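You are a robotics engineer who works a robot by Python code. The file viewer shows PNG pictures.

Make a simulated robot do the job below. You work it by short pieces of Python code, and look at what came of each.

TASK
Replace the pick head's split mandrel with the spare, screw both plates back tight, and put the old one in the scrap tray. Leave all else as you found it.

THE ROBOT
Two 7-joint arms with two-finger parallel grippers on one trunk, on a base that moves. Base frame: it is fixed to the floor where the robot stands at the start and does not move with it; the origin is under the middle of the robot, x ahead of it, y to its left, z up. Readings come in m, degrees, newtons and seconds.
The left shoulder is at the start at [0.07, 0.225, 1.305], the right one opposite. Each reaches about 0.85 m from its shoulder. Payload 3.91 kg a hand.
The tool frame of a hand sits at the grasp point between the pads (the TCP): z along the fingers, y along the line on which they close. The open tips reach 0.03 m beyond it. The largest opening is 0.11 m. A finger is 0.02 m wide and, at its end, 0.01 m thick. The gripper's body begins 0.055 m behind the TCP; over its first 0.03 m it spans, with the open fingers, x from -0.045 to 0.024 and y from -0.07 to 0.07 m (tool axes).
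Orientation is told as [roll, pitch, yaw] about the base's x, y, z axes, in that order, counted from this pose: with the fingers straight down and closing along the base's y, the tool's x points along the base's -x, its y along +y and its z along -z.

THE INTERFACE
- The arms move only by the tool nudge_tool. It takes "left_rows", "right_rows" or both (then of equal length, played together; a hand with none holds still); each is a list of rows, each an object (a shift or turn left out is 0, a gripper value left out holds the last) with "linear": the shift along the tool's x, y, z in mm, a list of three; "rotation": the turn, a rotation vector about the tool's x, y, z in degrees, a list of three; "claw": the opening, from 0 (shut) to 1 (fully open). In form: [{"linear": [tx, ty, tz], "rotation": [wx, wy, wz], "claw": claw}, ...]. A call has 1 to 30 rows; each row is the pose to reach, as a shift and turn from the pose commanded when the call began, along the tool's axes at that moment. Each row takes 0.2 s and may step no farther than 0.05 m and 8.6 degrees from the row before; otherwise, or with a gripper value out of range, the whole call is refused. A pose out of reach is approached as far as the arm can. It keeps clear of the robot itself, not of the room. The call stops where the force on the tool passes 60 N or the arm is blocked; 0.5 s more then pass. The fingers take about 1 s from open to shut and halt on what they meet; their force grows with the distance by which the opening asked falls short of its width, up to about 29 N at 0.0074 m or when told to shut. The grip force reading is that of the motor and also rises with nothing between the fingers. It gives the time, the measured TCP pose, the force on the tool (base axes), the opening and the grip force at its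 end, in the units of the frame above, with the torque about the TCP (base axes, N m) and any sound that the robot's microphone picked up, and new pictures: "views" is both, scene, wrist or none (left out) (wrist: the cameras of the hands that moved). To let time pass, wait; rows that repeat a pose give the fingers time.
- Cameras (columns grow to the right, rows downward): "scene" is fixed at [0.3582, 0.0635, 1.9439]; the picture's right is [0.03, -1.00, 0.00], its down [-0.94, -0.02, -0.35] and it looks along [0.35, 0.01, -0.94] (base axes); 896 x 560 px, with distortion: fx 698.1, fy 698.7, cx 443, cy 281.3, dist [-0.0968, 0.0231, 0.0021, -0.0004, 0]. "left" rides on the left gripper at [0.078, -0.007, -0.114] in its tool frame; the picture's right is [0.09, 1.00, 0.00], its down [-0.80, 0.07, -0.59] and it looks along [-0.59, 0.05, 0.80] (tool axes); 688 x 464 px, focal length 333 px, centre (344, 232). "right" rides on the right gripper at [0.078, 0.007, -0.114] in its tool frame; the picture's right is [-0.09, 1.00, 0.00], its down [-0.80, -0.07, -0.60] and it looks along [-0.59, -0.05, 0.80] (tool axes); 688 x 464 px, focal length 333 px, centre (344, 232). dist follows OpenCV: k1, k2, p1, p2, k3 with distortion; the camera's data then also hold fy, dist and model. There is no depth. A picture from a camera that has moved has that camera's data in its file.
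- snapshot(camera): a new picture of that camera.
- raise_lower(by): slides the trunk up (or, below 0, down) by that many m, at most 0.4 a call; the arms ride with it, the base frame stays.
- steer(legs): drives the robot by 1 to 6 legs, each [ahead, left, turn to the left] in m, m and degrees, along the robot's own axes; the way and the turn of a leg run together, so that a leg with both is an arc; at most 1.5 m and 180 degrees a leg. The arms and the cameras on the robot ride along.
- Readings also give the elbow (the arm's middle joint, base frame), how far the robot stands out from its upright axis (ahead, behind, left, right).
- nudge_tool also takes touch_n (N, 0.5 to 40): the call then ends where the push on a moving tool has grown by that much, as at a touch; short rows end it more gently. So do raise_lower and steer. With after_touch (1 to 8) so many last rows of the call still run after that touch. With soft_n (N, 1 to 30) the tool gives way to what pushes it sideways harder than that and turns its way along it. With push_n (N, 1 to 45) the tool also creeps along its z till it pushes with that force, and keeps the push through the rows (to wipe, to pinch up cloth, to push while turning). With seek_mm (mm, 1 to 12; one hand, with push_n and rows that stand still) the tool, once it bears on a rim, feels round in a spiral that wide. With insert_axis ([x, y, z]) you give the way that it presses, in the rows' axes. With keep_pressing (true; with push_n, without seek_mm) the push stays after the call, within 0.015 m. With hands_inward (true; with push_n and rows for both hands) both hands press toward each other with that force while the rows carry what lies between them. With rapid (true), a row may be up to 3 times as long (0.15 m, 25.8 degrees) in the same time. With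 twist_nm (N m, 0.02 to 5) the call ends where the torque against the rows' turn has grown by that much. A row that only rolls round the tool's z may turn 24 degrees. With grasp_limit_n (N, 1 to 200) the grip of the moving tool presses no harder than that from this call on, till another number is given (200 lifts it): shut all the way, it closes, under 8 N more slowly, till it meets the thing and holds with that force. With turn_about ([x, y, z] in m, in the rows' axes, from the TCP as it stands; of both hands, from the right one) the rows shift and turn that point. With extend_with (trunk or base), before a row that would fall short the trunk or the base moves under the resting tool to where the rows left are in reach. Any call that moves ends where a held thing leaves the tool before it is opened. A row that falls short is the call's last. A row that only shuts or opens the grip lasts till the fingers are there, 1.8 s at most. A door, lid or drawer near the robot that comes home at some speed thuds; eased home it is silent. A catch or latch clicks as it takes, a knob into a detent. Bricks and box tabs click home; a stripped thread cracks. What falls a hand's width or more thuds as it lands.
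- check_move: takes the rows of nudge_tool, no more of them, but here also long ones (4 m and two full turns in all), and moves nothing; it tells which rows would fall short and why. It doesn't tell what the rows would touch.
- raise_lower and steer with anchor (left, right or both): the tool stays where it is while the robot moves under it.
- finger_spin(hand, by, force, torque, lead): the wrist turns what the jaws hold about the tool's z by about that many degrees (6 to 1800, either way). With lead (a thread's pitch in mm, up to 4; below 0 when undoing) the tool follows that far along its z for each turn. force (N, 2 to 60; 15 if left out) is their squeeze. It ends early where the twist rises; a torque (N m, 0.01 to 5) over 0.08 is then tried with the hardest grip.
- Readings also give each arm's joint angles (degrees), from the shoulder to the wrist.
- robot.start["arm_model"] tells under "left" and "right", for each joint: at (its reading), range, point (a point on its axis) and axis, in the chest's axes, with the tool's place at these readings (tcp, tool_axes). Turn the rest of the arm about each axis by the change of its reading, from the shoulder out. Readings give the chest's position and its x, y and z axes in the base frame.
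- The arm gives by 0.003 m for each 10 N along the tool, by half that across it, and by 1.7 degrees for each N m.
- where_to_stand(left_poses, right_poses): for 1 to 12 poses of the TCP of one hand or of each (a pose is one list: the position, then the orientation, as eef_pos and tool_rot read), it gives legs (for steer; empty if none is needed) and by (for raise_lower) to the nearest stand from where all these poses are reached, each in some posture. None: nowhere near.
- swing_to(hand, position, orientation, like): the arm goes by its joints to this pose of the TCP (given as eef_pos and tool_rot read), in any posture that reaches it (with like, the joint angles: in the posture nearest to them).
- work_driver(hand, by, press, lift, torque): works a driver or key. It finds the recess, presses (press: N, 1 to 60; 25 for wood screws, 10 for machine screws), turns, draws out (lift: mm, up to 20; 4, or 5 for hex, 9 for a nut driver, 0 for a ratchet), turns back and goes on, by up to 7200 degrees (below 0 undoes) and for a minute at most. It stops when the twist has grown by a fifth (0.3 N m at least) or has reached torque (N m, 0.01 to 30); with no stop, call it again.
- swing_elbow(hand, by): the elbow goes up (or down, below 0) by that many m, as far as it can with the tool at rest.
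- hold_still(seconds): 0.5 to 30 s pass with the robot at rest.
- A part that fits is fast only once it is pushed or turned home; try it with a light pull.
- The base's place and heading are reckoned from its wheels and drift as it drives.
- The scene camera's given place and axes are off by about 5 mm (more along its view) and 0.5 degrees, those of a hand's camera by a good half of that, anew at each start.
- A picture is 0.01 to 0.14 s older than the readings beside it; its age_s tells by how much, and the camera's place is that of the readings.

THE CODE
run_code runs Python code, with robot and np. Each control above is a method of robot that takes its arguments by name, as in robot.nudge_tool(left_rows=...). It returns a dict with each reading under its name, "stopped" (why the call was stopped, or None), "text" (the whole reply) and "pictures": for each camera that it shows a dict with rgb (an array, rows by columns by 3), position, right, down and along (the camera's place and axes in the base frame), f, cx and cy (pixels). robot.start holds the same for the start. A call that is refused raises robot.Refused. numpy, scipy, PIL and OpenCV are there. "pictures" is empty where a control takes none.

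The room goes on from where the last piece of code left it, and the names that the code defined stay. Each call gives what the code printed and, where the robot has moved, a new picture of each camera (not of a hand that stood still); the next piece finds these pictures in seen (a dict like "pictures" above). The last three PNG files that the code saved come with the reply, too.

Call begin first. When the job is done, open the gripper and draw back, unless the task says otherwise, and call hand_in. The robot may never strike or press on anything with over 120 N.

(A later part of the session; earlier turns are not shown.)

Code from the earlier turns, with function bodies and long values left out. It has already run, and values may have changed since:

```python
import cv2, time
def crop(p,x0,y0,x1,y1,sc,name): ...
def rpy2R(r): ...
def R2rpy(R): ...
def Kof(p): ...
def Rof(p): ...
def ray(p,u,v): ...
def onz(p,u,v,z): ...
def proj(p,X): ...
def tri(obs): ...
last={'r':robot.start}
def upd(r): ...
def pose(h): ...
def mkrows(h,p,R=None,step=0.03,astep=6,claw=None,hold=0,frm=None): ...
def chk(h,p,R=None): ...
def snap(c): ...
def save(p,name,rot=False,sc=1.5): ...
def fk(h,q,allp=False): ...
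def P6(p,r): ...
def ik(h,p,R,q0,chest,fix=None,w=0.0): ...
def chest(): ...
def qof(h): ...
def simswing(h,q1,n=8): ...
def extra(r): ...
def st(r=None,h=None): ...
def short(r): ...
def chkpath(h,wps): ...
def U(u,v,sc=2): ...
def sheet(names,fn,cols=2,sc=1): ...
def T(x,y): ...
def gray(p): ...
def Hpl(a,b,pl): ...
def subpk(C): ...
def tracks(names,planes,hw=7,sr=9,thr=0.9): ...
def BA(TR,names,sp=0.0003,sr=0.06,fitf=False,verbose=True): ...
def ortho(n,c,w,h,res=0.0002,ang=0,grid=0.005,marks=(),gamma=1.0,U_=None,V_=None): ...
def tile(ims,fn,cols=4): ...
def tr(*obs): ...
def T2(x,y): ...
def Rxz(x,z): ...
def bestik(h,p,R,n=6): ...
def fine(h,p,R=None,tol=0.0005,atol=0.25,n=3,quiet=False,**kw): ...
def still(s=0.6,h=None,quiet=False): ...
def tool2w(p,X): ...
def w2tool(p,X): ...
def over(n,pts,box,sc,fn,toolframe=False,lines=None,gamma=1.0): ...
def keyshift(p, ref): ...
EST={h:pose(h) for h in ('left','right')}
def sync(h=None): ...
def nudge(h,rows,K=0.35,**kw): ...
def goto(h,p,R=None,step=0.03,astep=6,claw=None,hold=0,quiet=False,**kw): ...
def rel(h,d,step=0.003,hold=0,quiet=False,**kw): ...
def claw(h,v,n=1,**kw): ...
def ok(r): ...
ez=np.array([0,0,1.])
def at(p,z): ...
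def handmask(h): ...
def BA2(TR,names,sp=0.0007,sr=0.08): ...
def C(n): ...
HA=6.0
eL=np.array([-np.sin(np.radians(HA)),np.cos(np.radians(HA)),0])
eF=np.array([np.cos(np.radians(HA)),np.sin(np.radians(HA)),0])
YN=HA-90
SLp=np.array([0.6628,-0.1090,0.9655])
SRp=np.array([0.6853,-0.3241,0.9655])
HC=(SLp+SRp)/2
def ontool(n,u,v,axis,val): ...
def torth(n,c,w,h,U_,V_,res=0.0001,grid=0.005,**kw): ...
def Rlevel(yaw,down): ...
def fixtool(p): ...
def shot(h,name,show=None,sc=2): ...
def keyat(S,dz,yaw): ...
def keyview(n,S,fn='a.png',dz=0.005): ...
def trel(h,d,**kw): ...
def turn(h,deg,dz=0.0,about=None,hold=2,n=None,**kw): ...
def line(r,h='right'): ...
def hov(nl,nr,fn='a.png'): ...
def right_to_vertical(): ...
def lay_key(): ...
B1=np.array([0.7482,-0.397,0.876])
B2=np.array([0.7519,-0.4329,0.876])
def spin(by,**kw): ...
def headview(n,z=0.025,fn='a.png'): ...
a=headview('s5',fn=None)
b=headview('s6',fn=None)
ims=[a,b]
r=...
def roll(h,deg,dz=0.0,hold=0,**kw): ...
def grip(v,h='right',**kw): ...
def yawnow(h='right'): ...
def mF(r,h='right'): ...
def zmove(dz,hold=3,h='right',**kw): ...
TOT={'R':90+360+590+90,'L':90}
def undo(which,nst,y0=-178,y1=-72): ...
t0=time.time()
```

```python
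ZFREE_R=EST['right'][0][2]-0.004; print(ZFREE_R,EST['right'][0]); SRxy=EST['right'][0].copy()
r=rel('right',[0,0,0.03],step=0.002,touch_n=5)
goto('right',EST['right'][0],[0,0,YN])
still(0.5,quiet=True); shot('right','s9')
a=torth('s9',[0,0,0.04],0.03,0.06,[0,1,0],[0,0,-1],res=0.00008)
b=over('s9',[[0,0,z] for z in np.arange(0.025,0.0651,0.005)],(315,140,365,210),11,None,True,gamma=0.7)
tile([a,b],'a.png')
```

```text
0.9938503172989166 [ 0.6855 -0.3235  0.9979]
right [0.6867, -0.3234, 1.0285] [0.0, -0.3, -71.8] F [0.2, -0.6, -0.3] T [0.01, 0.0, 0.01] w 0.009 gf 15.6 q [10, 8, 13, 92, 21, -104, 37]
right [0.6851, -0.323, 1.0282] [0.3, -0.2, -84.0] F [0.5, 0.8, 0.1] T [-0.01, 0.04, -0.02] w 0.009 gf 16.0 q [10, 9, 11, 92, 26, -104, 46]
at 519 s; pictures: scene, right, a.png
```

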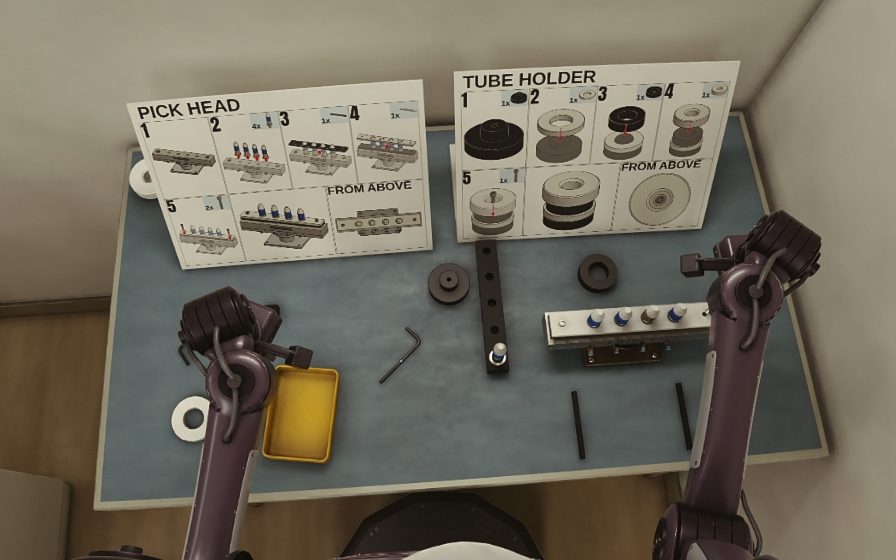

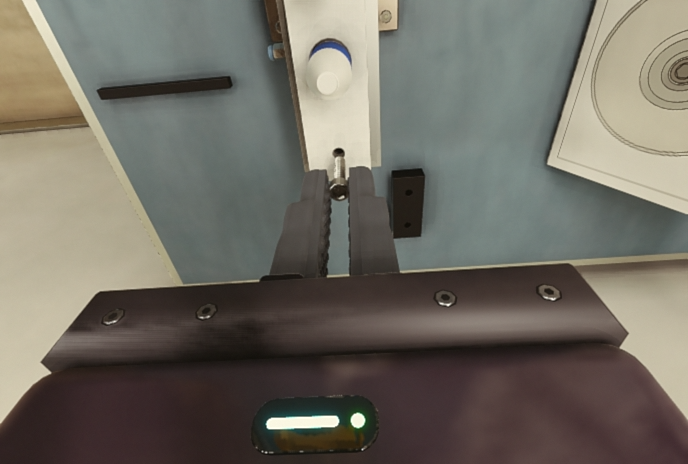

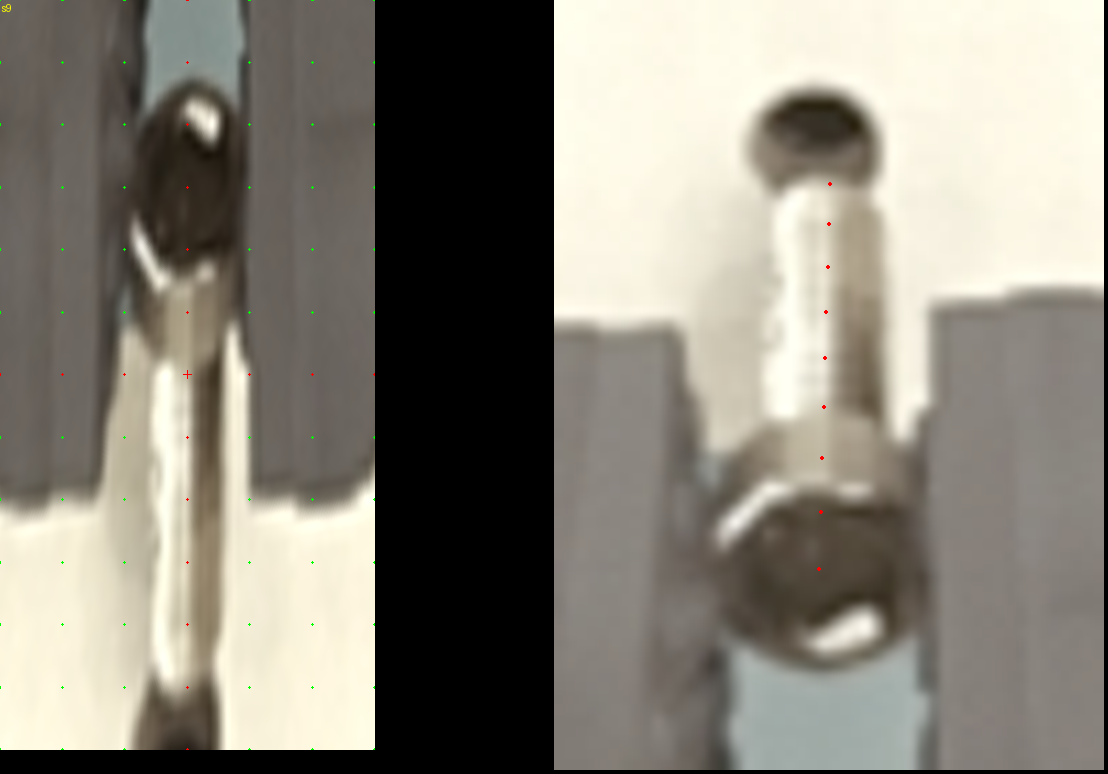

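```python
LS=0.060
goto('right',at(SRp,1.04),[0,0,YN],step=0.01)
goto('right',at(B1,1.03),[0,0,YN],step=0.015)
goto('right',at(B2,0.96),[0,0,YN],step=0.015)
goto('right',at(B2,0.876+LS+0.012),[0,0,YN],step=0.005,hold=1)
def holeview(n,zs,rad=0.0033,fn='a.png',gamma=0.5,w=0.03):
    still(0.5,quiet=True); p=shot('right',n)
    zt=(0.5*(p['tcp'][2]+EST['right'][0][2])-zs); print('depth in tool',zt)
    im=torth(n,[0,0,zt],w,w,[0,1,0],[1,0,0],res=w/600,marks=[(0,0,rad)],gamma=gamma)
    if fn: im.save(fn)
    return im
holeview('b2',0.876)
```

```text
right [0.6844, -0.326, 1.0398] [0.3, -0.2, -83.9] F [0.6, -0.8, 0.3] T [-0.01, -0.06, -0.03] w 0.009 gf 15.7 q [10, 10, 11, 94, 26, -106, 46]
right [0.747, -0.398, 1.0309] [-0.1, 0.0, -83.9] F [-0.7, 0.2, -0.6] T [-0.01, 0.0, -0.03] w 0.009 gf 16.1 q [26, 13, 18, 70, 22, -99, 41]
right [0.7511, -0.4336, 0.9578] [-0.1, 0.0, -83.9] F [0.5, -0.3, -0.6] T [0.02, -0.01, 0.04] w 0.009 gf 16.0 q [31, 13, 24, 52, 18, -85, 39]
right [0.7523, -0.4321, 0.9461] [-0.1, -0.1, -83.9] F [0.8, 0.6, 0.2] T [0.0, -0.01, 0.01] w 0.009 gf 15.7 q [32, 13, 25, 49, 17, -82, 39]
depth in tool 0.07123164010168892
at 525 s; pictures: scene, right, a.png
```

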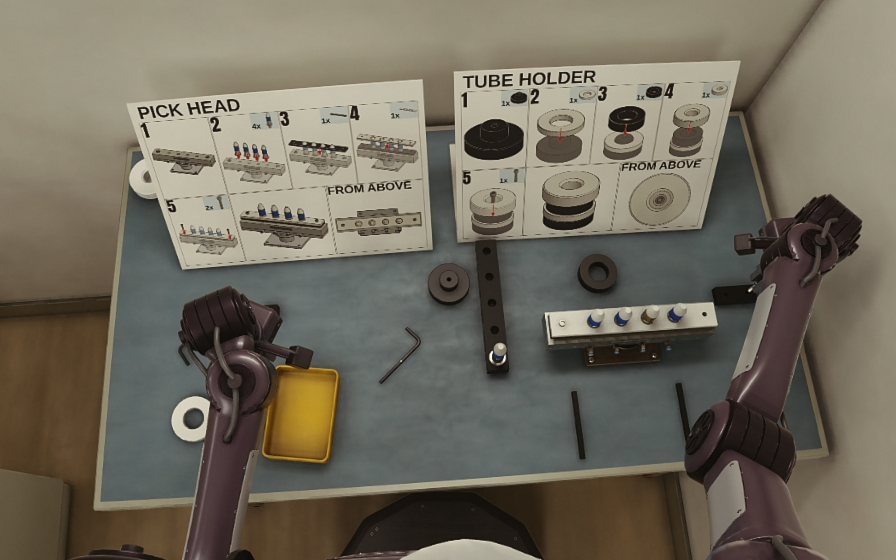

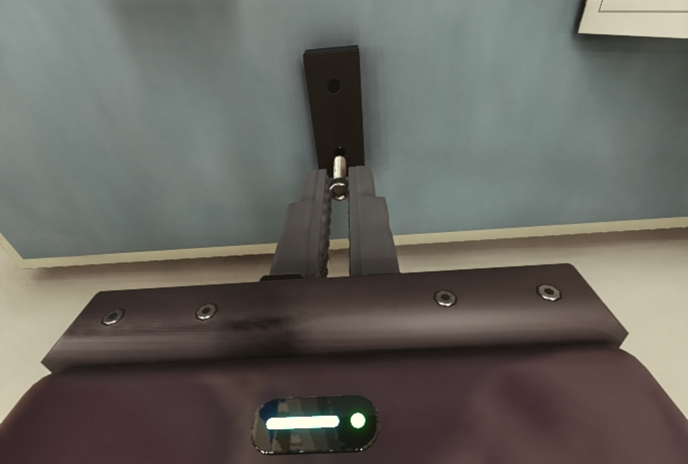

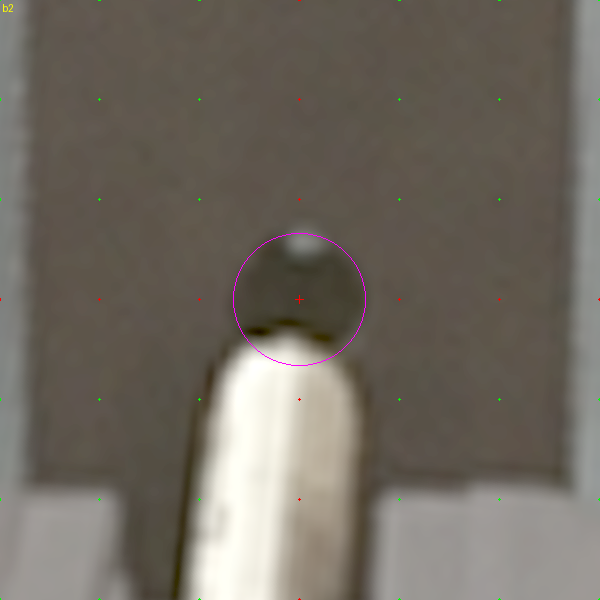

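```python
rel('right',[0,0,-0.007],step=0.003,quiet=True)
r=rel('right',[0,0,-0.024],step=0.0008,touch_n=3)
print('tip z',pose('right')[0][2]-LS); still(0.6,'right')
holeview('b3',0.876)
```

```text
right [0.7536, -0.4313, 0.9197] [-0.2, 0.0, -83.9] F [-1.2, -0.2, 0.7] T [0.01, 0.02, -0.03] w 0.009 gf 15.2 q [34, 14, 26, 41, 16, -76, 40]
  >> stopped in row 30 (right hand): the force on the tool changed by as much as was asked; the commanded pose now lies on the row's line, as far along as the tool got
tip z 0.8596999999999999
right [0.7536, -0.4313, 0.9197] [-0.2, -0.1, -83.9] F [-1.6, 0.1, 0.8] T [0.0, 0.06, 0.01] w 0.009 gf 15.8 q [34, 14, 26, 41, 16, -76, 40]
depth in tool 0.04307336495563485
at 533 s; pictures: scene, right, a.png
```

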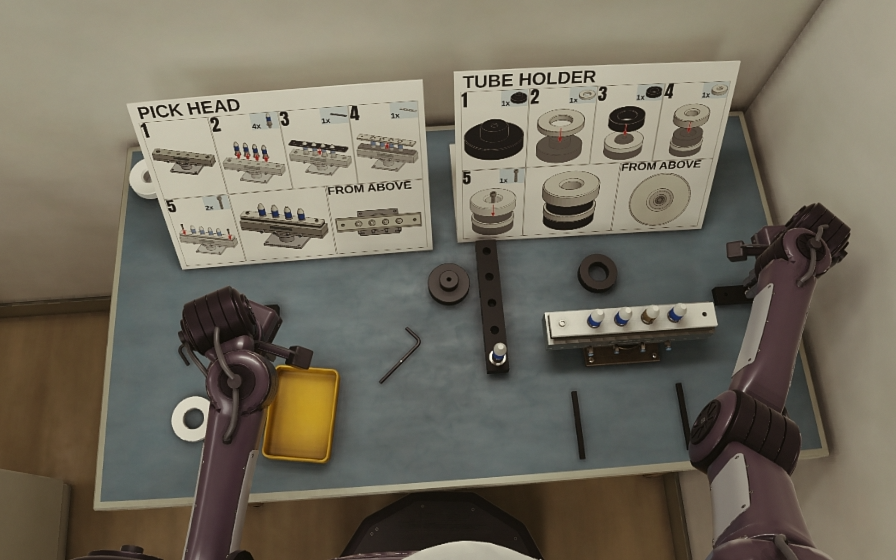

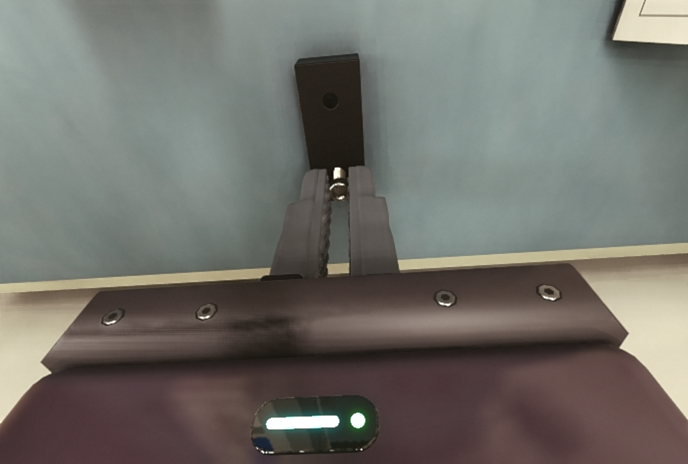

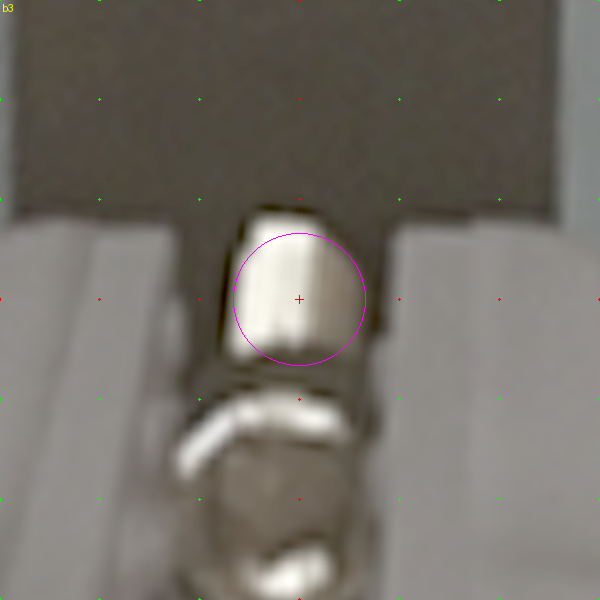

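```python
PUT_R=EST['right']
claw('right',0.18)
rel('right',[0,0,0.015],step=0.003); still(0.5,quiet=True); shot('right','b4')
goto('right',at(B1,1.0),[0,0,YN],step=0.02); goto('right',at(SRp,1.055),[0,0,YN],step=0.025)
goto('right',at(SLp,1.055),[0,0,-110]); goto('right',at(SLp,0.994),[0,0,-120],step=0.01)
r=rel('right',[0,0,-0.008],step=0.0005,touch_n=3)
a=headview('s10',z=0.024,fn=None)
b=over('b4',[[0,0,0.04]],(290,60,390,210),4.4,None,True,gamma=0.6); tile([a,b],'a.png')
```

```text
right [0.7534, -0.4311, 0.9198] [-0.2, 0.0, -83.9] F [-0.8, 0.4, 0.4] T [0.01, 0.02, 0.01] w 0.0199 gf 0.0 q [34, 14, 26, 41, 16, -77, 40]
right [0.7551, -0.43, 0.9344] [-0.2, 0.0, -83.9] F [-0.1, -0.4, 0.0] T [0.0, 0.01, -0.02] w 0.0199 gf 0.2 q [33, 14, 25, 45, 17, -80, 39]
right [0.7472, -0.3971, 0.998] [-0.1, 0.2, -83.7] F [0.8, -0.3, 0.0] T [0.01, -0.01, -0.01] w 0.0199 gf 0.0 q [26, 11, 19, 65, 23, -94, 40]
right [0.6833, -0.3248, 1.0562] [0.3, 0.1, -83.9] F [-0.6, 0.2, -0.2] T [-0.02, 0.03, 0.01] w 0.0199 gf 0.0 q [10, 11, 10, 96, 28, -109, 45]
right [0.6626, -0.1082, 1.0561] [-0.2, 0.1, -110.2] F [0.1, 0.2, -0.3] T [0.01, -0.01, 0.04] w 0.0199 gf 0.1 q [10, 12, -26, 104, 42, -113, 96]
right [0.6643, -0.1099, 0.9933] [0.1, 0.0, -119.9] F [-0.9, 0.2, 0.2] T [0.0, -0.01, 0.03] w 0.0199 gf 0.0 q [7, 6, -24, 95, 46, -102, 98]
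right [0.6648, -0.1093, 0.9898] [0.0, 0.1, -120.5] F [-0.4, -0.8, 0.2] T [-0.03, 0.0, -0.01] w 0.0199 gf 0.1 q [7, 6, -24, 94, 46, -101, 98]
  >> stopped in row 11 (right hand): the force on the tool changed by as much as was asked; the commanded pose now lies on the row's line, as far along as the tool got
at 547 s; pictures: scene, right, a.png
```

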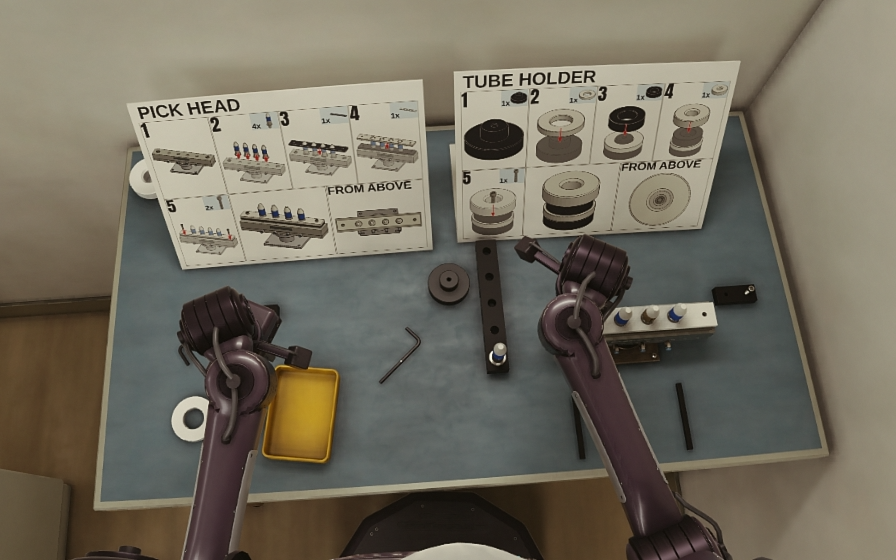

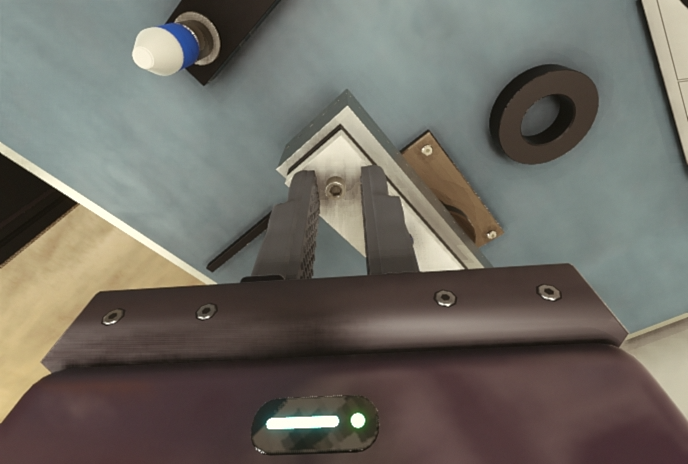

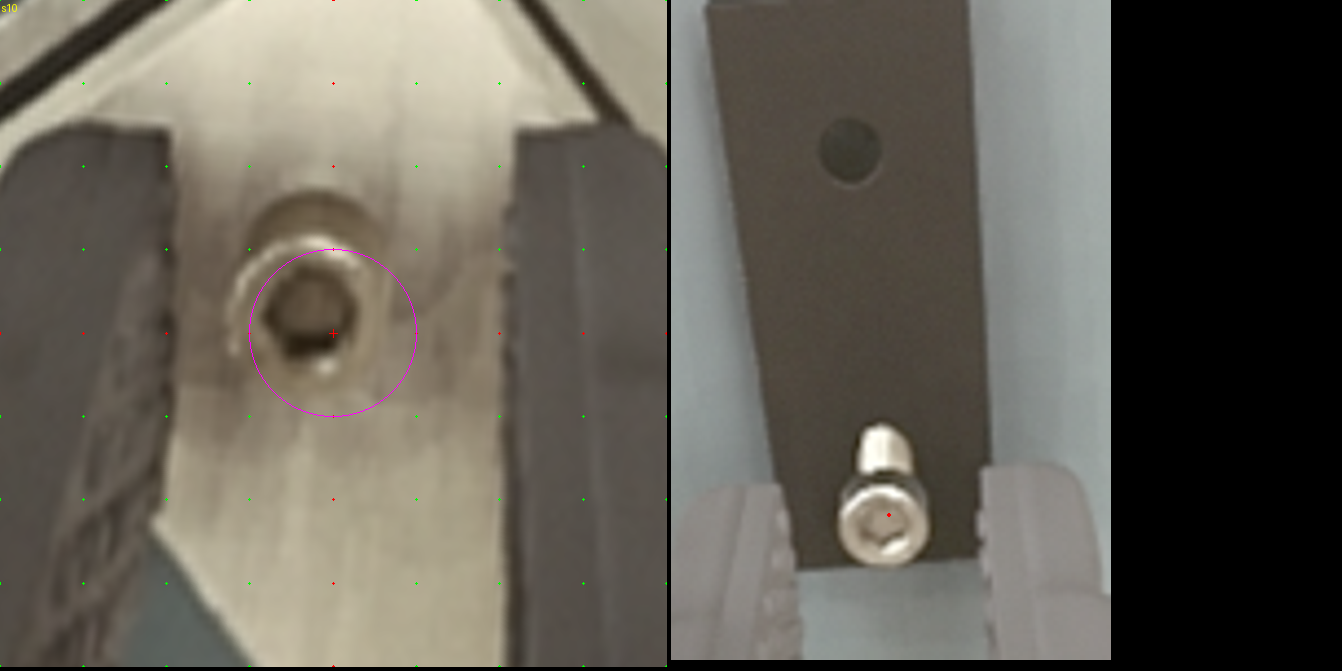

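```python
trel('right',[0.001,-0.0014,-0.001],hold=1)
a=headview('s11',fn=None)
print(undo('L',20,y0=-176,y1=-72))
b=headview('s12',fn=None); tile([a,b],'a.png')
```

```text
right [0.6626, -0.1081, 0.9913] [0.1, 0.0, -120.5] F [0.2, -0.1, -0.7] T [-0.02, 0.03, -0.01] w 0.0199 gf 0.0 q [7, 6, -24, 95, 46, -102, 98]
194 w 0.0091 z 0.9909 0.9933 F [-0.55 -0.82  1.79] Tz -0.03 pull -3.2 [0.1, -0.2, -71.7]
298 w 0.009 z 0.9905 0.9936 F [ 2.32 -0.77  0.03] Tz 0.01 pull -5.0 [0.2, -0.2, -71.8]
402 w 0.0086 z 0.9928 0.9938 F [-0.63  1.79  1.56] Tz -0.02 pull -3.3 [-0.3, 0.1, -71.9]
506 w 0.0092 z 0.9927 0.9941 F [-0.73 -1.06  2.  ] Tz 0.01 pull -6.2 [0.1, -0.2, -71.9]
610 w 0.0091 z 0.9918 0.9944 F [-3.6  -1.52  1.08] Tz 0.02 pull -3.8 [0.0, -0.1, -71.9]
714 w 0.009 z 0.9915 0.9947 F [ 2.94 -0.27 -0.12] Tz -0.01 pull -4.5 [0.3, -0.3, -71.5]
818 w 0.0088 z 0.9935 0.995 F [-0.81  2.48 -0.26] Tz 0.0 pull -2.5 [-0.1, -0.1, -71.6]
922 w 0.0089 z 0.9941 0.9953 F [-0.15  1.01  0.09] Tz -0.02 pull -5.4 [0.1, 0.0, -71.7]
1026 w 0.0092 z 0.9925 0.9956 F [-0.49 -0.86 -0.27] Tz 0.01 pull -1.9 [0.0, -0.2, -71.9]
1130 w 0.0088 z 0.9941 0.9959 F [-0.13 -2.68 -0.03] Tz 0.02 pull -5.7 [0.2, -0.3, -71.7]
1234 w 0.0091 z 0.9948 0.9962 F [-0.09 -1.05  2.02] Tz -0.03 pull -3.2 [-0.2, -0.1, -71.7]
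1338 w 0.0091 z 0.9946 0.9964 F [-0.41 -0.51 -0.24] Tz -0.03 pull -5.3 [0.1, -0.1, -71.8]
1442 w 0.009 z 0.996 0.9967 F [2.05 1.44 1.58] Tz -0.03 pull -3.5 [0.1, -0.1, -71.6]
1546 w 0.0088 z 0.9963 0.997 F [0.18 1.34 0.11] Tz -0.02 pull -4.8 [-0.1, -0.2, -71.9]
1650 w 0.0086 z 0.9957 0.9973 F [ 0.02 -0.84  2.15] Tz -0.01 pull -3.1 [0.2, -0.3, -71.7]
1754 w 0.0089 z 0.995 0.9976 F [-0.64 -0.64  0.01] Tz 0.01 pull -5.4 [0.2, -0.1, -71.9]
1858 w 0.0092 z 0.9985 0.9979 F [-0.33  1.65 -0.16] Tz 0.01 pull 0.1 [0.5, 0.0, -71.6]
  more [-0.03 -0.1   0.02]
True
at 698 s; pictures: scene, right, a.png
```

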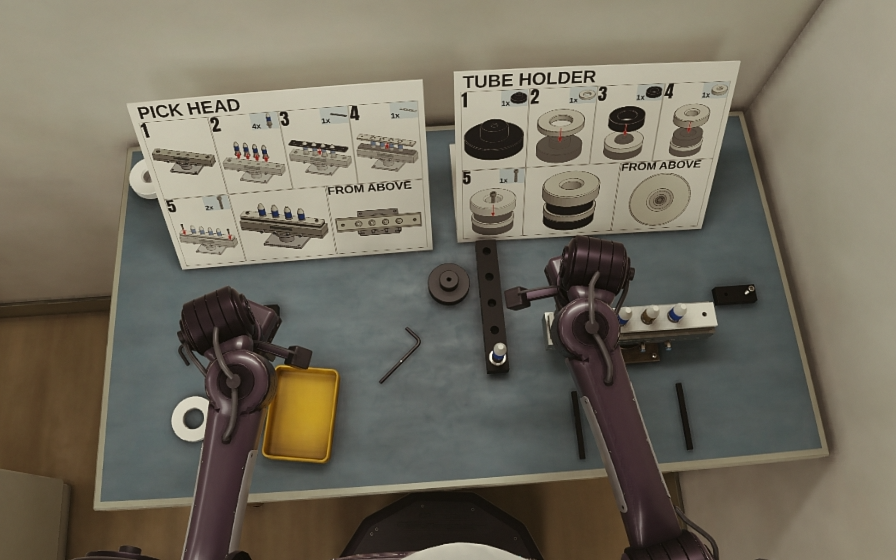

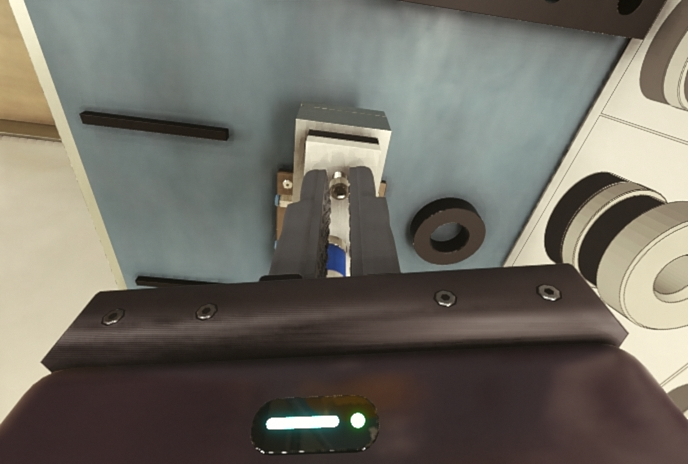

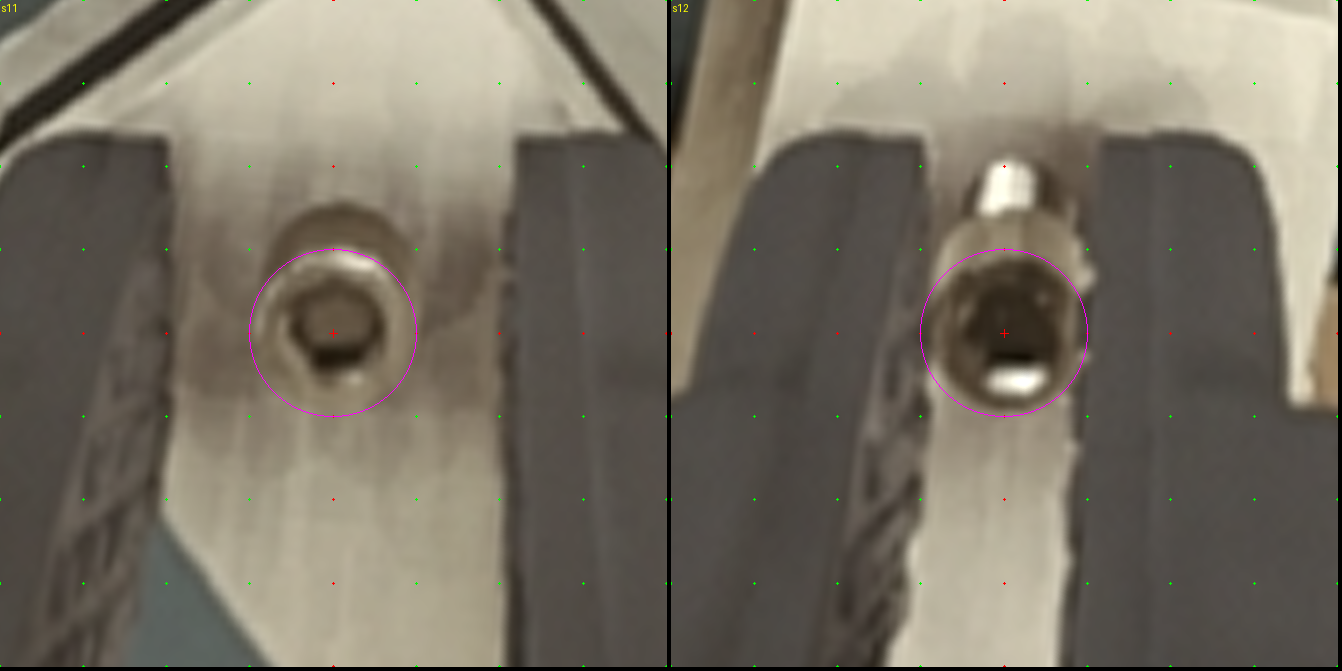

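```python
ZFREE_L=EST['right'][0][2]-0.004; SLxy=EST['right'][0].copy(); print(ZFREE_L,SLxy)
r=rel('right',[0,0,0.03],step=0.002,touch_n=5)
if ok(r):
    goto('right',at(SLp,1.048),[0,0,YN],step=0.01)
    goto('right',at(SLp-0.045*eF,1.048),[0,0,YN],step=0.015)
    goto('right',at(SRp-0.045*eF-0.01*eL,1.048),[0,0,YN],step=0.02)
    goto('right',at(B1,1.035),[0,0,YN],step=0.015)
    goto('right',at(B1,0.96),[0,0,YN],step=0.015)
    goto('right',at(B1,0.876+LS+0.012),[0,0,YN],step=0.005,hold=1)
    holeview('b5',0.876)
```

```text
0.9958872405079151 [ 0.6635 -0.1081  0.9999]
right [0.6637, -0.1072, 1.0301] [0.3, -0.2, -71.8] F [0.6, 0.2, -0.1] T [-0.02, 0.01, 0.0] w 0.0092 gf 15.1 q [5, 6, -20, 102, 28, -106, 64]
right [0.663, -0.1102, 1.0477] [0.1, -0.2, -83.9] F [-0.6, -0.1, -0.2] T [0.0, 0.01, -0.01] w 0.0092 gf 15.2 q [7, 9, -22, 104, 32, -110, 75]
right [0.6153, -0.1136, 1.0479] [0.1, -0.1, -83.9] F [-0.1, 0.1, -0.2] T [-0.01, -0.01, 0.01] w 0.0092 gf 15.3 q [0, 13, -24, 113, 33, -111, 76]
right [0.6431, -0.3376, 1.0473] [0.0, 0.0, -83.8] F [0.0, 0.6, 0.4] T [0.03, 0.0, 0.0] w 0.0092 gf 15.0 q [3, 10, 14, 102, 29, -110, 42]
right [0.748, -0.3996, 1.0343] [0.0, 0.1, -83.8] F [-0.4, 0.1, 0.3] T [0.0, 0.0, 0.0] w 0.0092 gf 14.9 q [26, 13, 17, 70, 25, -100, 39]
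right [0.7489, -0.3969, 0.9598] [0.0, 0.1, -83.8] F [-0.2, -1.4, -0.8] T [0.03, 0.03, -0.01] w 0.0092 gf 15.1 q [28, 10, 21, 58, 23, -87, 38]
right [0.749, -0.3966, 0.9482] [0.0, 0.1, -83.8] F [-0.6, 0.0, 0.1] T [-0.02, 0.02, -0.01] w 0.0092 gf 15.9 q [28, 10, 22, 56, 22, -85, 38]
depth in tool 0.07210345547668962
at 712 s; pictures: scene, right, a.png
```

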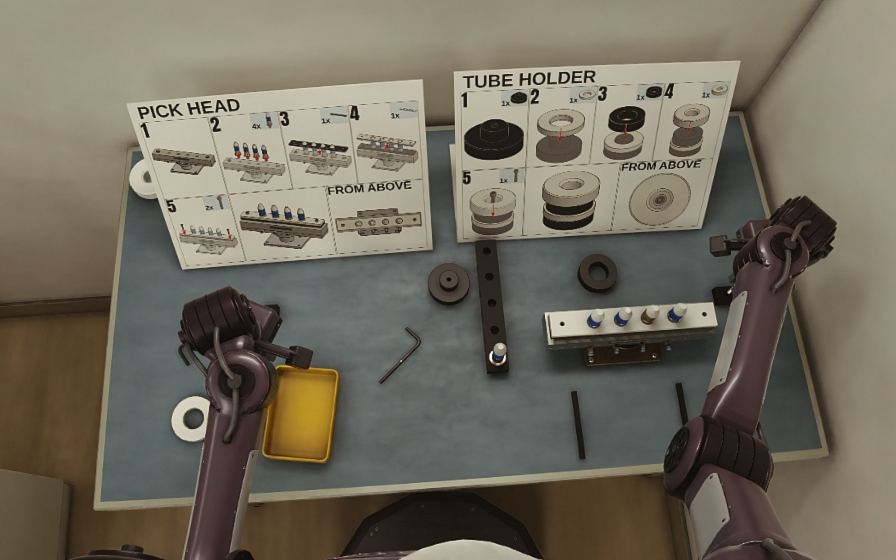

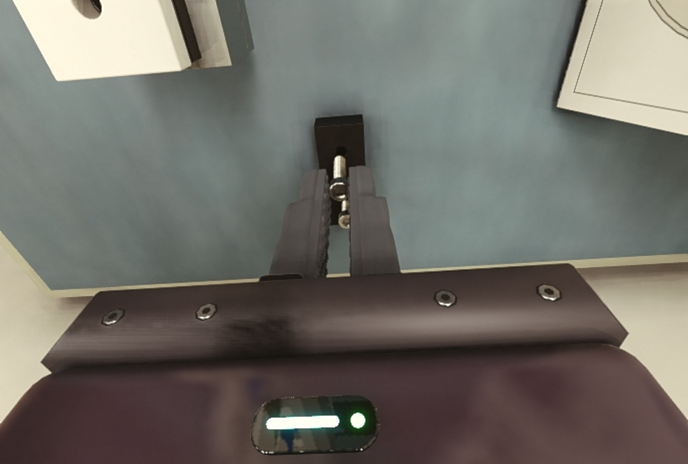

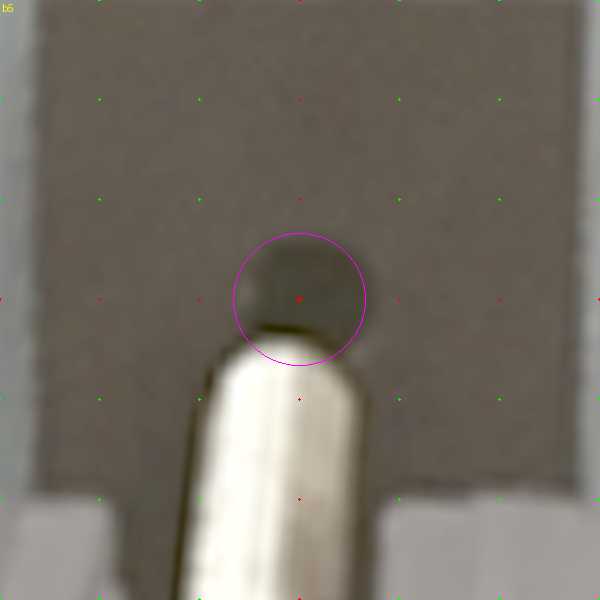

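```python
trel('right',[-0.0002,0.0004,0.007],quiet=True)
r=rel('right',[0,0,-0.026],step=0.0008,touch_n=3)
zt=pose('right')[0][2]-LS; print('tip z',zt)
if zt<0.864:
    PUT_L=EST['right']; claw('right',0.18)
    rel('right',[0,0,0.015],step=0.003); still(0.5,quiet=True); shot('right','b6')
    goto('right',at(B1,1.0),[0,0,YN],step=0.02); goto('right',at(SRp,1.055),[0,0,YN],step=0.025)
    goto('right',at(HC,1.055),[0,0,YN],claw=0.45)
    goto('right',at(HC,1.0),[0,0,YN],step=0.01,hold=1,touch_n=5)
    still(0.5,quiet=True); shot('right','p0')
    torth('p0',[0.03,0,EST['right'][0][2]-0.9595],0.08,0.12,[0,1,0],[1,0,0],res=0.00012).save('a.png')
```

```text
right [0.7496, -0.3965, 0.9199] [0.0, 0.1, -83.8] F [-0.2, 0.2, 0.5] T [0.01, 0.01, -0.01] w 0.0092 gf 14.9 q [30, 10, 24, 50, 21, -80, 38]
  >> stopped in row 25 (right hand): the force on the tool changed by as much as was asked; the commanded pose now lies on the row's line, as far along as the tool got
tip z 0.8599000000000001
right [0.7486, -0.3966, 0.9206] [-0.1, 0.1, -83.8] F [-0.6, 0.4, -0.6] T [0.02, 0.01, -0.01] w 0.0203 gf 0.1 q [30, 10, 24, 50, 21, -80, 38]
right [0.7507, -0.3973, 0.9371] [0.0, 0.1, -83.8] F [-0.3, -0.3, 0.0] T [0.03, 0.01, -0.01] w 0.0203 gf 0.1 q [29, 10, 23, 53, 22, -82, 38]
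right [0.7461, -0.3976, 1.0009] [0.0, 0.1, -84.3] F [-0.5, -0.5, 0.4] T [0.0, 0.04, -0.01] w 0.0203 gf 0.0 q [26, 11, 18, 66, 25, -94, 38]
right [0.6841, -0.324, 1.0566] [0.0, 0.1, -84.3] F [-0.1, -0.2, 0.4] T [0.0, -0.01, 0.0] w 0.0203 gf 0.1 q [10, 12, 9, 95, 31, -110, 44]
right [0.6732, -0.2165, 1.0531] [-0.1, -0.3, -84.2] F [0.0, 0.5, 0.2] T [-0.01, -0.01, 0.0] w 0.0491 gf 0.0 q [7, 11, -7, 102, 34, -111, 58]
right [0.6733, -0.2154, 1.0] [-0.1, -0.2, -84.1] F [-0.1, -0.6, 0.7] T [0.01, -0.04, -0.03] w 0.0491 gf 0.0 q [5, 6, -5, 96, 34, -102, 55]
at 729 s; pictures: scene, right, a.png
```

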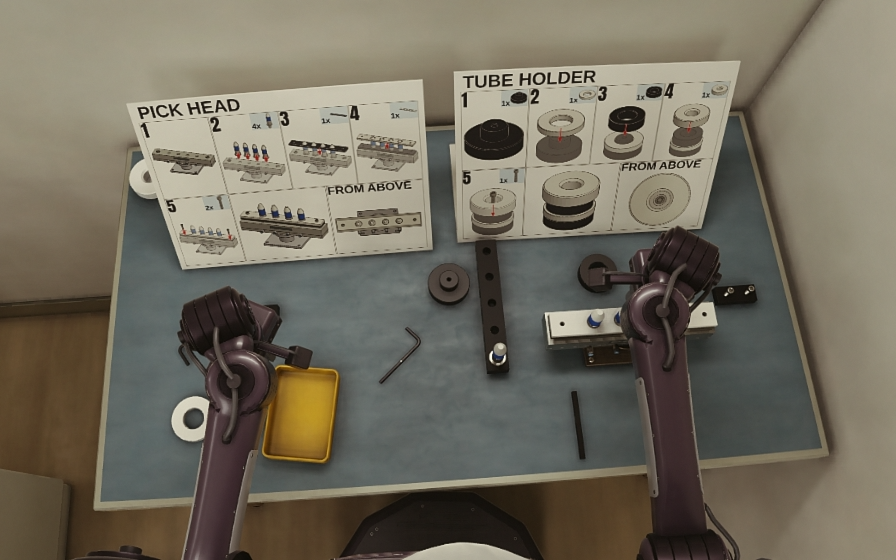

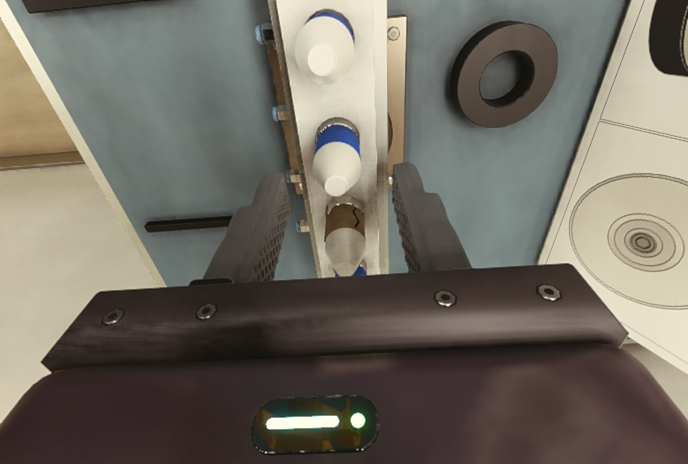

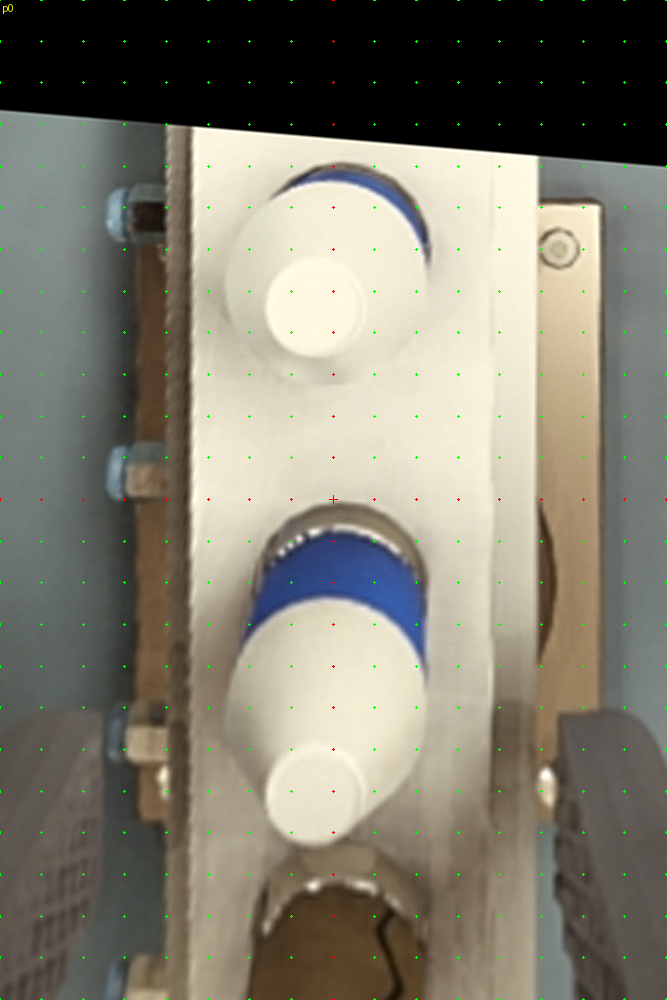

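```python
RC=HC-0.135*eF
tile([ortho(n,at(RC,0.867),0.24,0.14,0.0003,ang=HA,grid=0.01) for n in ('g0','g2','f0','c0')],'a.png',2)
# end face of the plates seen from f1
tile([ortho('f1',at(HC-0.1255*eL,0.955),0.06,0.04,0.00008,U_=eF,V_=ez,grid=0.002),ortho('c6',at(HC-0.018*eF+0.1*eL,0.955),0.06,0.04,0.00008,U_=-eL,V_=ez,grid=0.002)],'b.png',2)
```

```text
at 729 s; pictures: a.png, b.png
```

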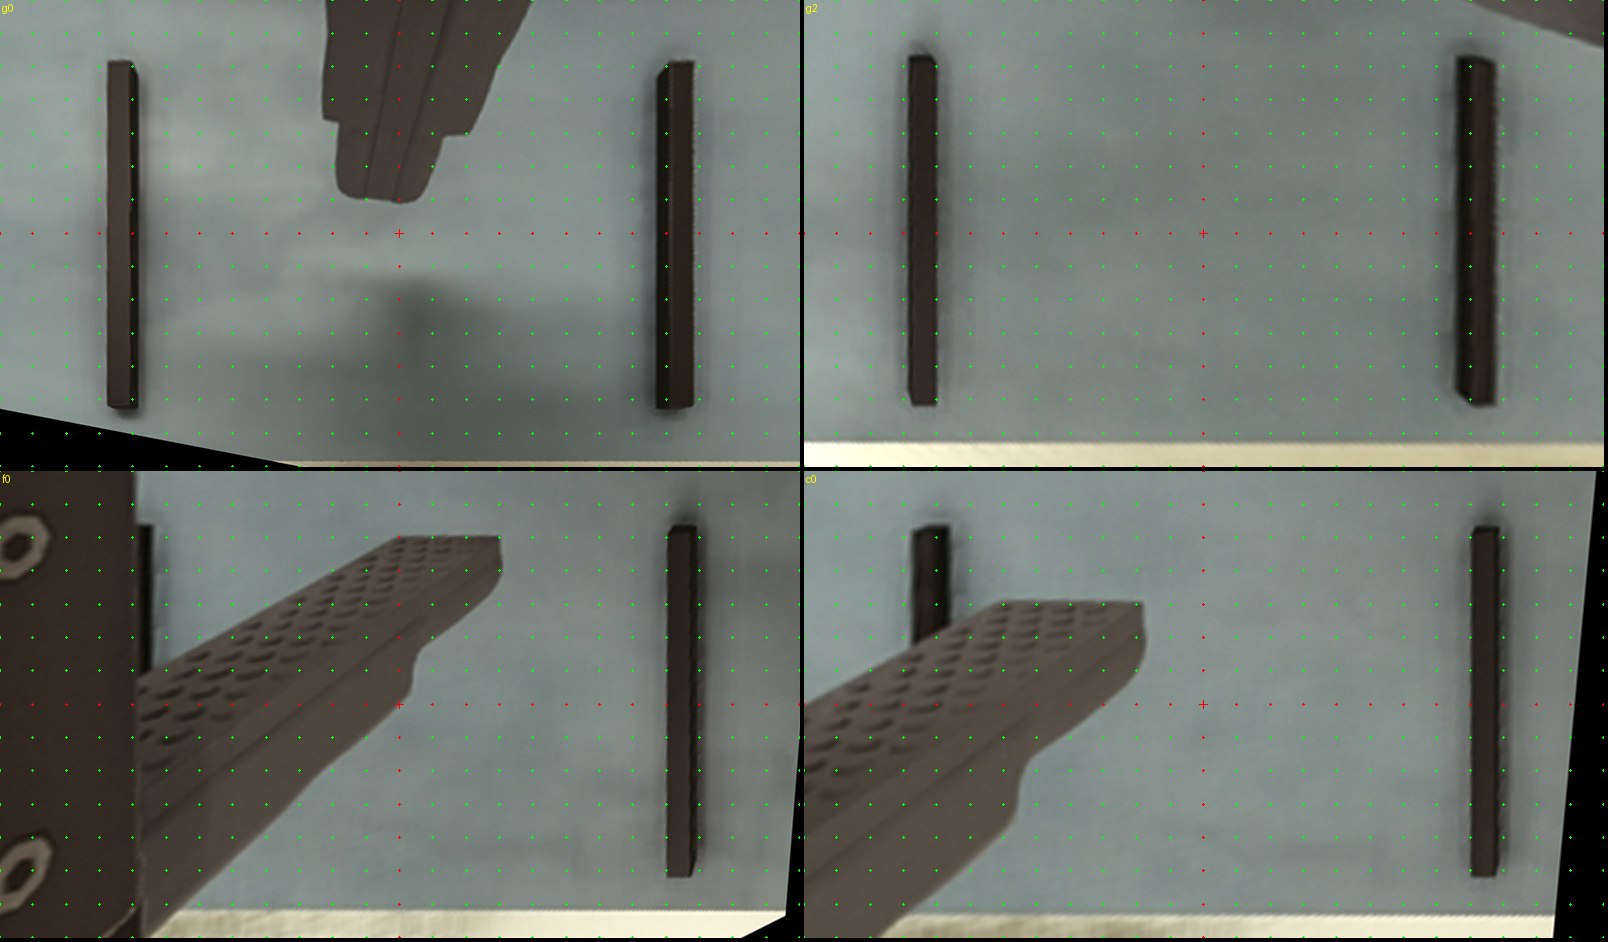

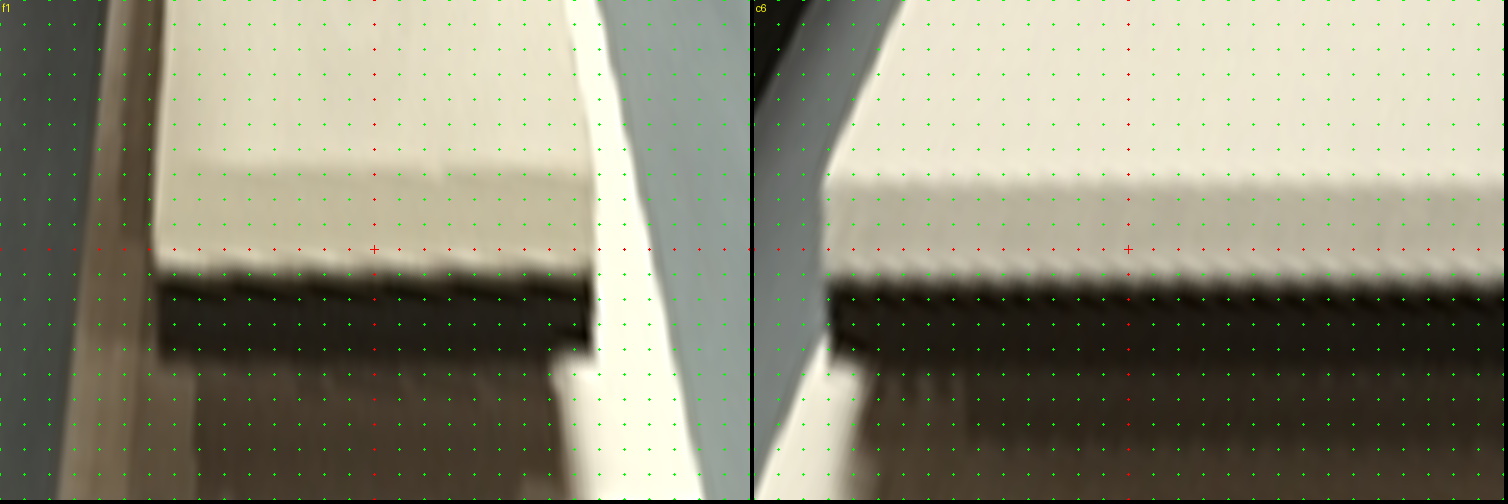

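```python
trel('right',[-0.0009,0.001,0],quiet=True)
r=goto('right',at(EST['right'][0],0.984),step=0.004,touch_n=4,hold=1)
r=claw('right',0.0,2,grasp_limit_n=200); still(0.8,'right')
WP=EST['right']; shot('right','p1')
r=rel('right',[0,0,0.012],step=0.001,touch_n=8); still(0.8,'right'); print(mF(last['r']))
shot('right','p2'); p=shot('scene','sc1'); crop(p,520,270,760,390,5,'a.png')
```

```text
right [0.6749, -0.2161, 0.9846] [-0.1, -0.2, -84.1] F [0.0, -0.1, -0.5] T [-0.01, 0.0, 0.0] w 0.0491 gf 0.1 q [5, 5, -4, 93, 34, -99, 54]
right [0.6749, -0.216, 0.9848] [-0.2, -0.1, -84.1] F [-1.0, -1.4, 4.1] T [0.18, 0.07, 0.09] w 0.035 gf 29.4 q [5, 5, -4, 93, 34, -99, 54]
right [0.6749, -0.216, 0.9848] [-0.2, -0.1, -84.1] F [0.1, 1.5, 1.1] T [0.2, 0.0, -0.04] w 0.035 gf 29.6 q [5, 5, -4, 93, 34, -99, 54]
right [0.6753, -0.2165, 0.9969] [-0.2, -0.2, -84.0] F [0.0, -0.6, -0.1] T [0.0, 0.04, -0.02] w 0.035 gf 29.1 q [5, 6, -5, 95, 34, -102, 55]
right [0.6753, -0.2166, 0.9969] [-0.3, -0.1, -84.0] F [0.0, -0.5, -0.5] T [0.0, 0.02, 0.02] w 0.035 gf 28.9 q [5, 6, -4, 95, 34, -102, 55]
[-0.17 -0.18 -0.5 ]
at 737 s; pictures: scene, right, a.png
```

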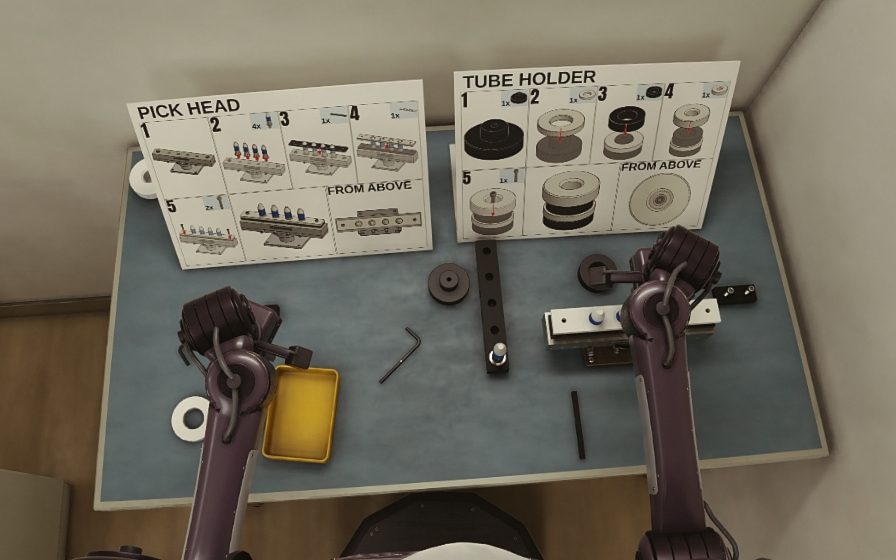

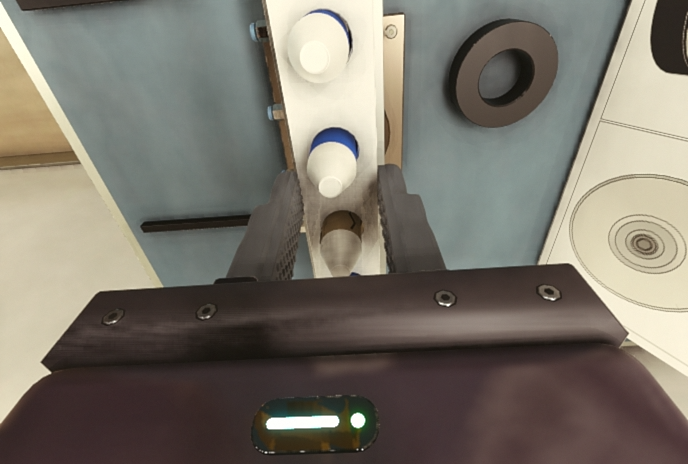

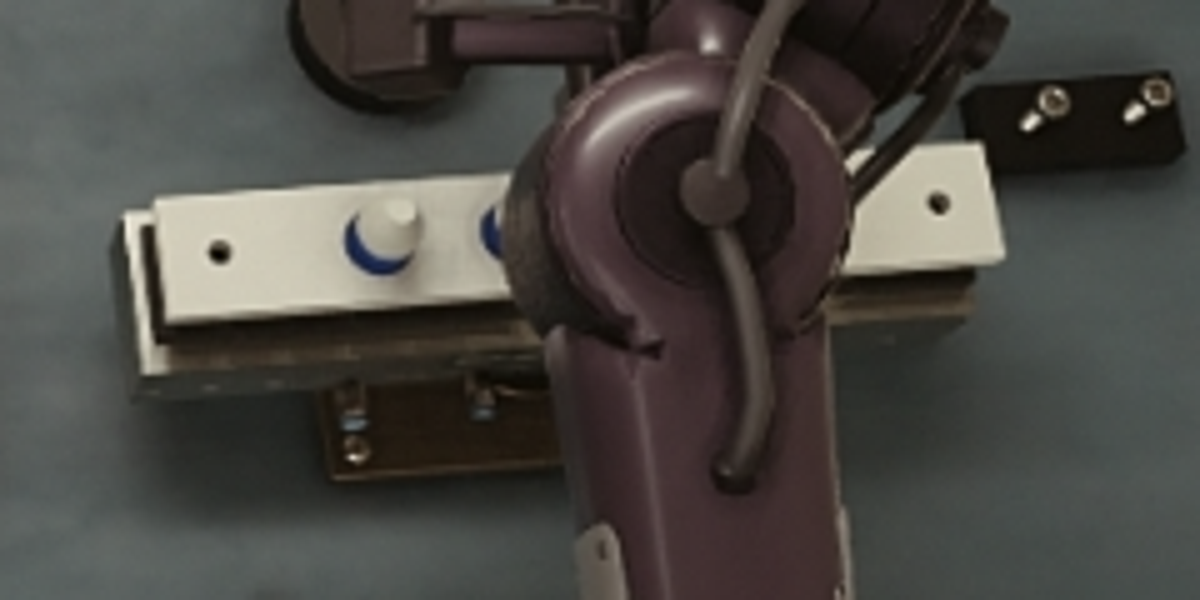

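```python
r=rel('right',[0,0,0.028],step=0.0015,touch_n=6); 
if ok(r):
    still(0.5,quiet=True); shot('right','p3')
    r=rel('right',[0,0,0.028],step=0.003,touch_n=6); still(0.8,'right'); shot('right','p4'); WPtop=EST['right']; print(mF(last['r']),WP[0],WPtop[0])
```

```text
right [0.6749, -0.2166, 1.0254] [-0.3, -0.1, -84.0] F [0.4, -0.1, -1.4] T [0.05, -0.02, 0.0] w 0.035 gf 28.7 q [6, 9, -6, 99, 34, -106, 56]
right [0.6749, -0.2168, 1.0534] [-0.2, -0.1, -84.0] F [0.0, 0.9, 0.5] T [-0.01, 0.0, 0.03] w 0.035 gf 28.9 q [7, 11, -7, 102, 34, -111, 58]
right [0.6747, -0.2168, 1.0532] [-0.2, -0.1, -84.0] F [-0.9, 0.1, -0.6] T [0.03, -0.01, 0.03] w 0.035 gf 29.3 q [7, 11, -7, 102, 34, -111, 58]
[-0.17  0.08 -0.18] [ 0.6746 -0.2165  0.9842] [ 0.6749 -0.2166  1.053 ]
at 745 s; pictures: scene, right
```

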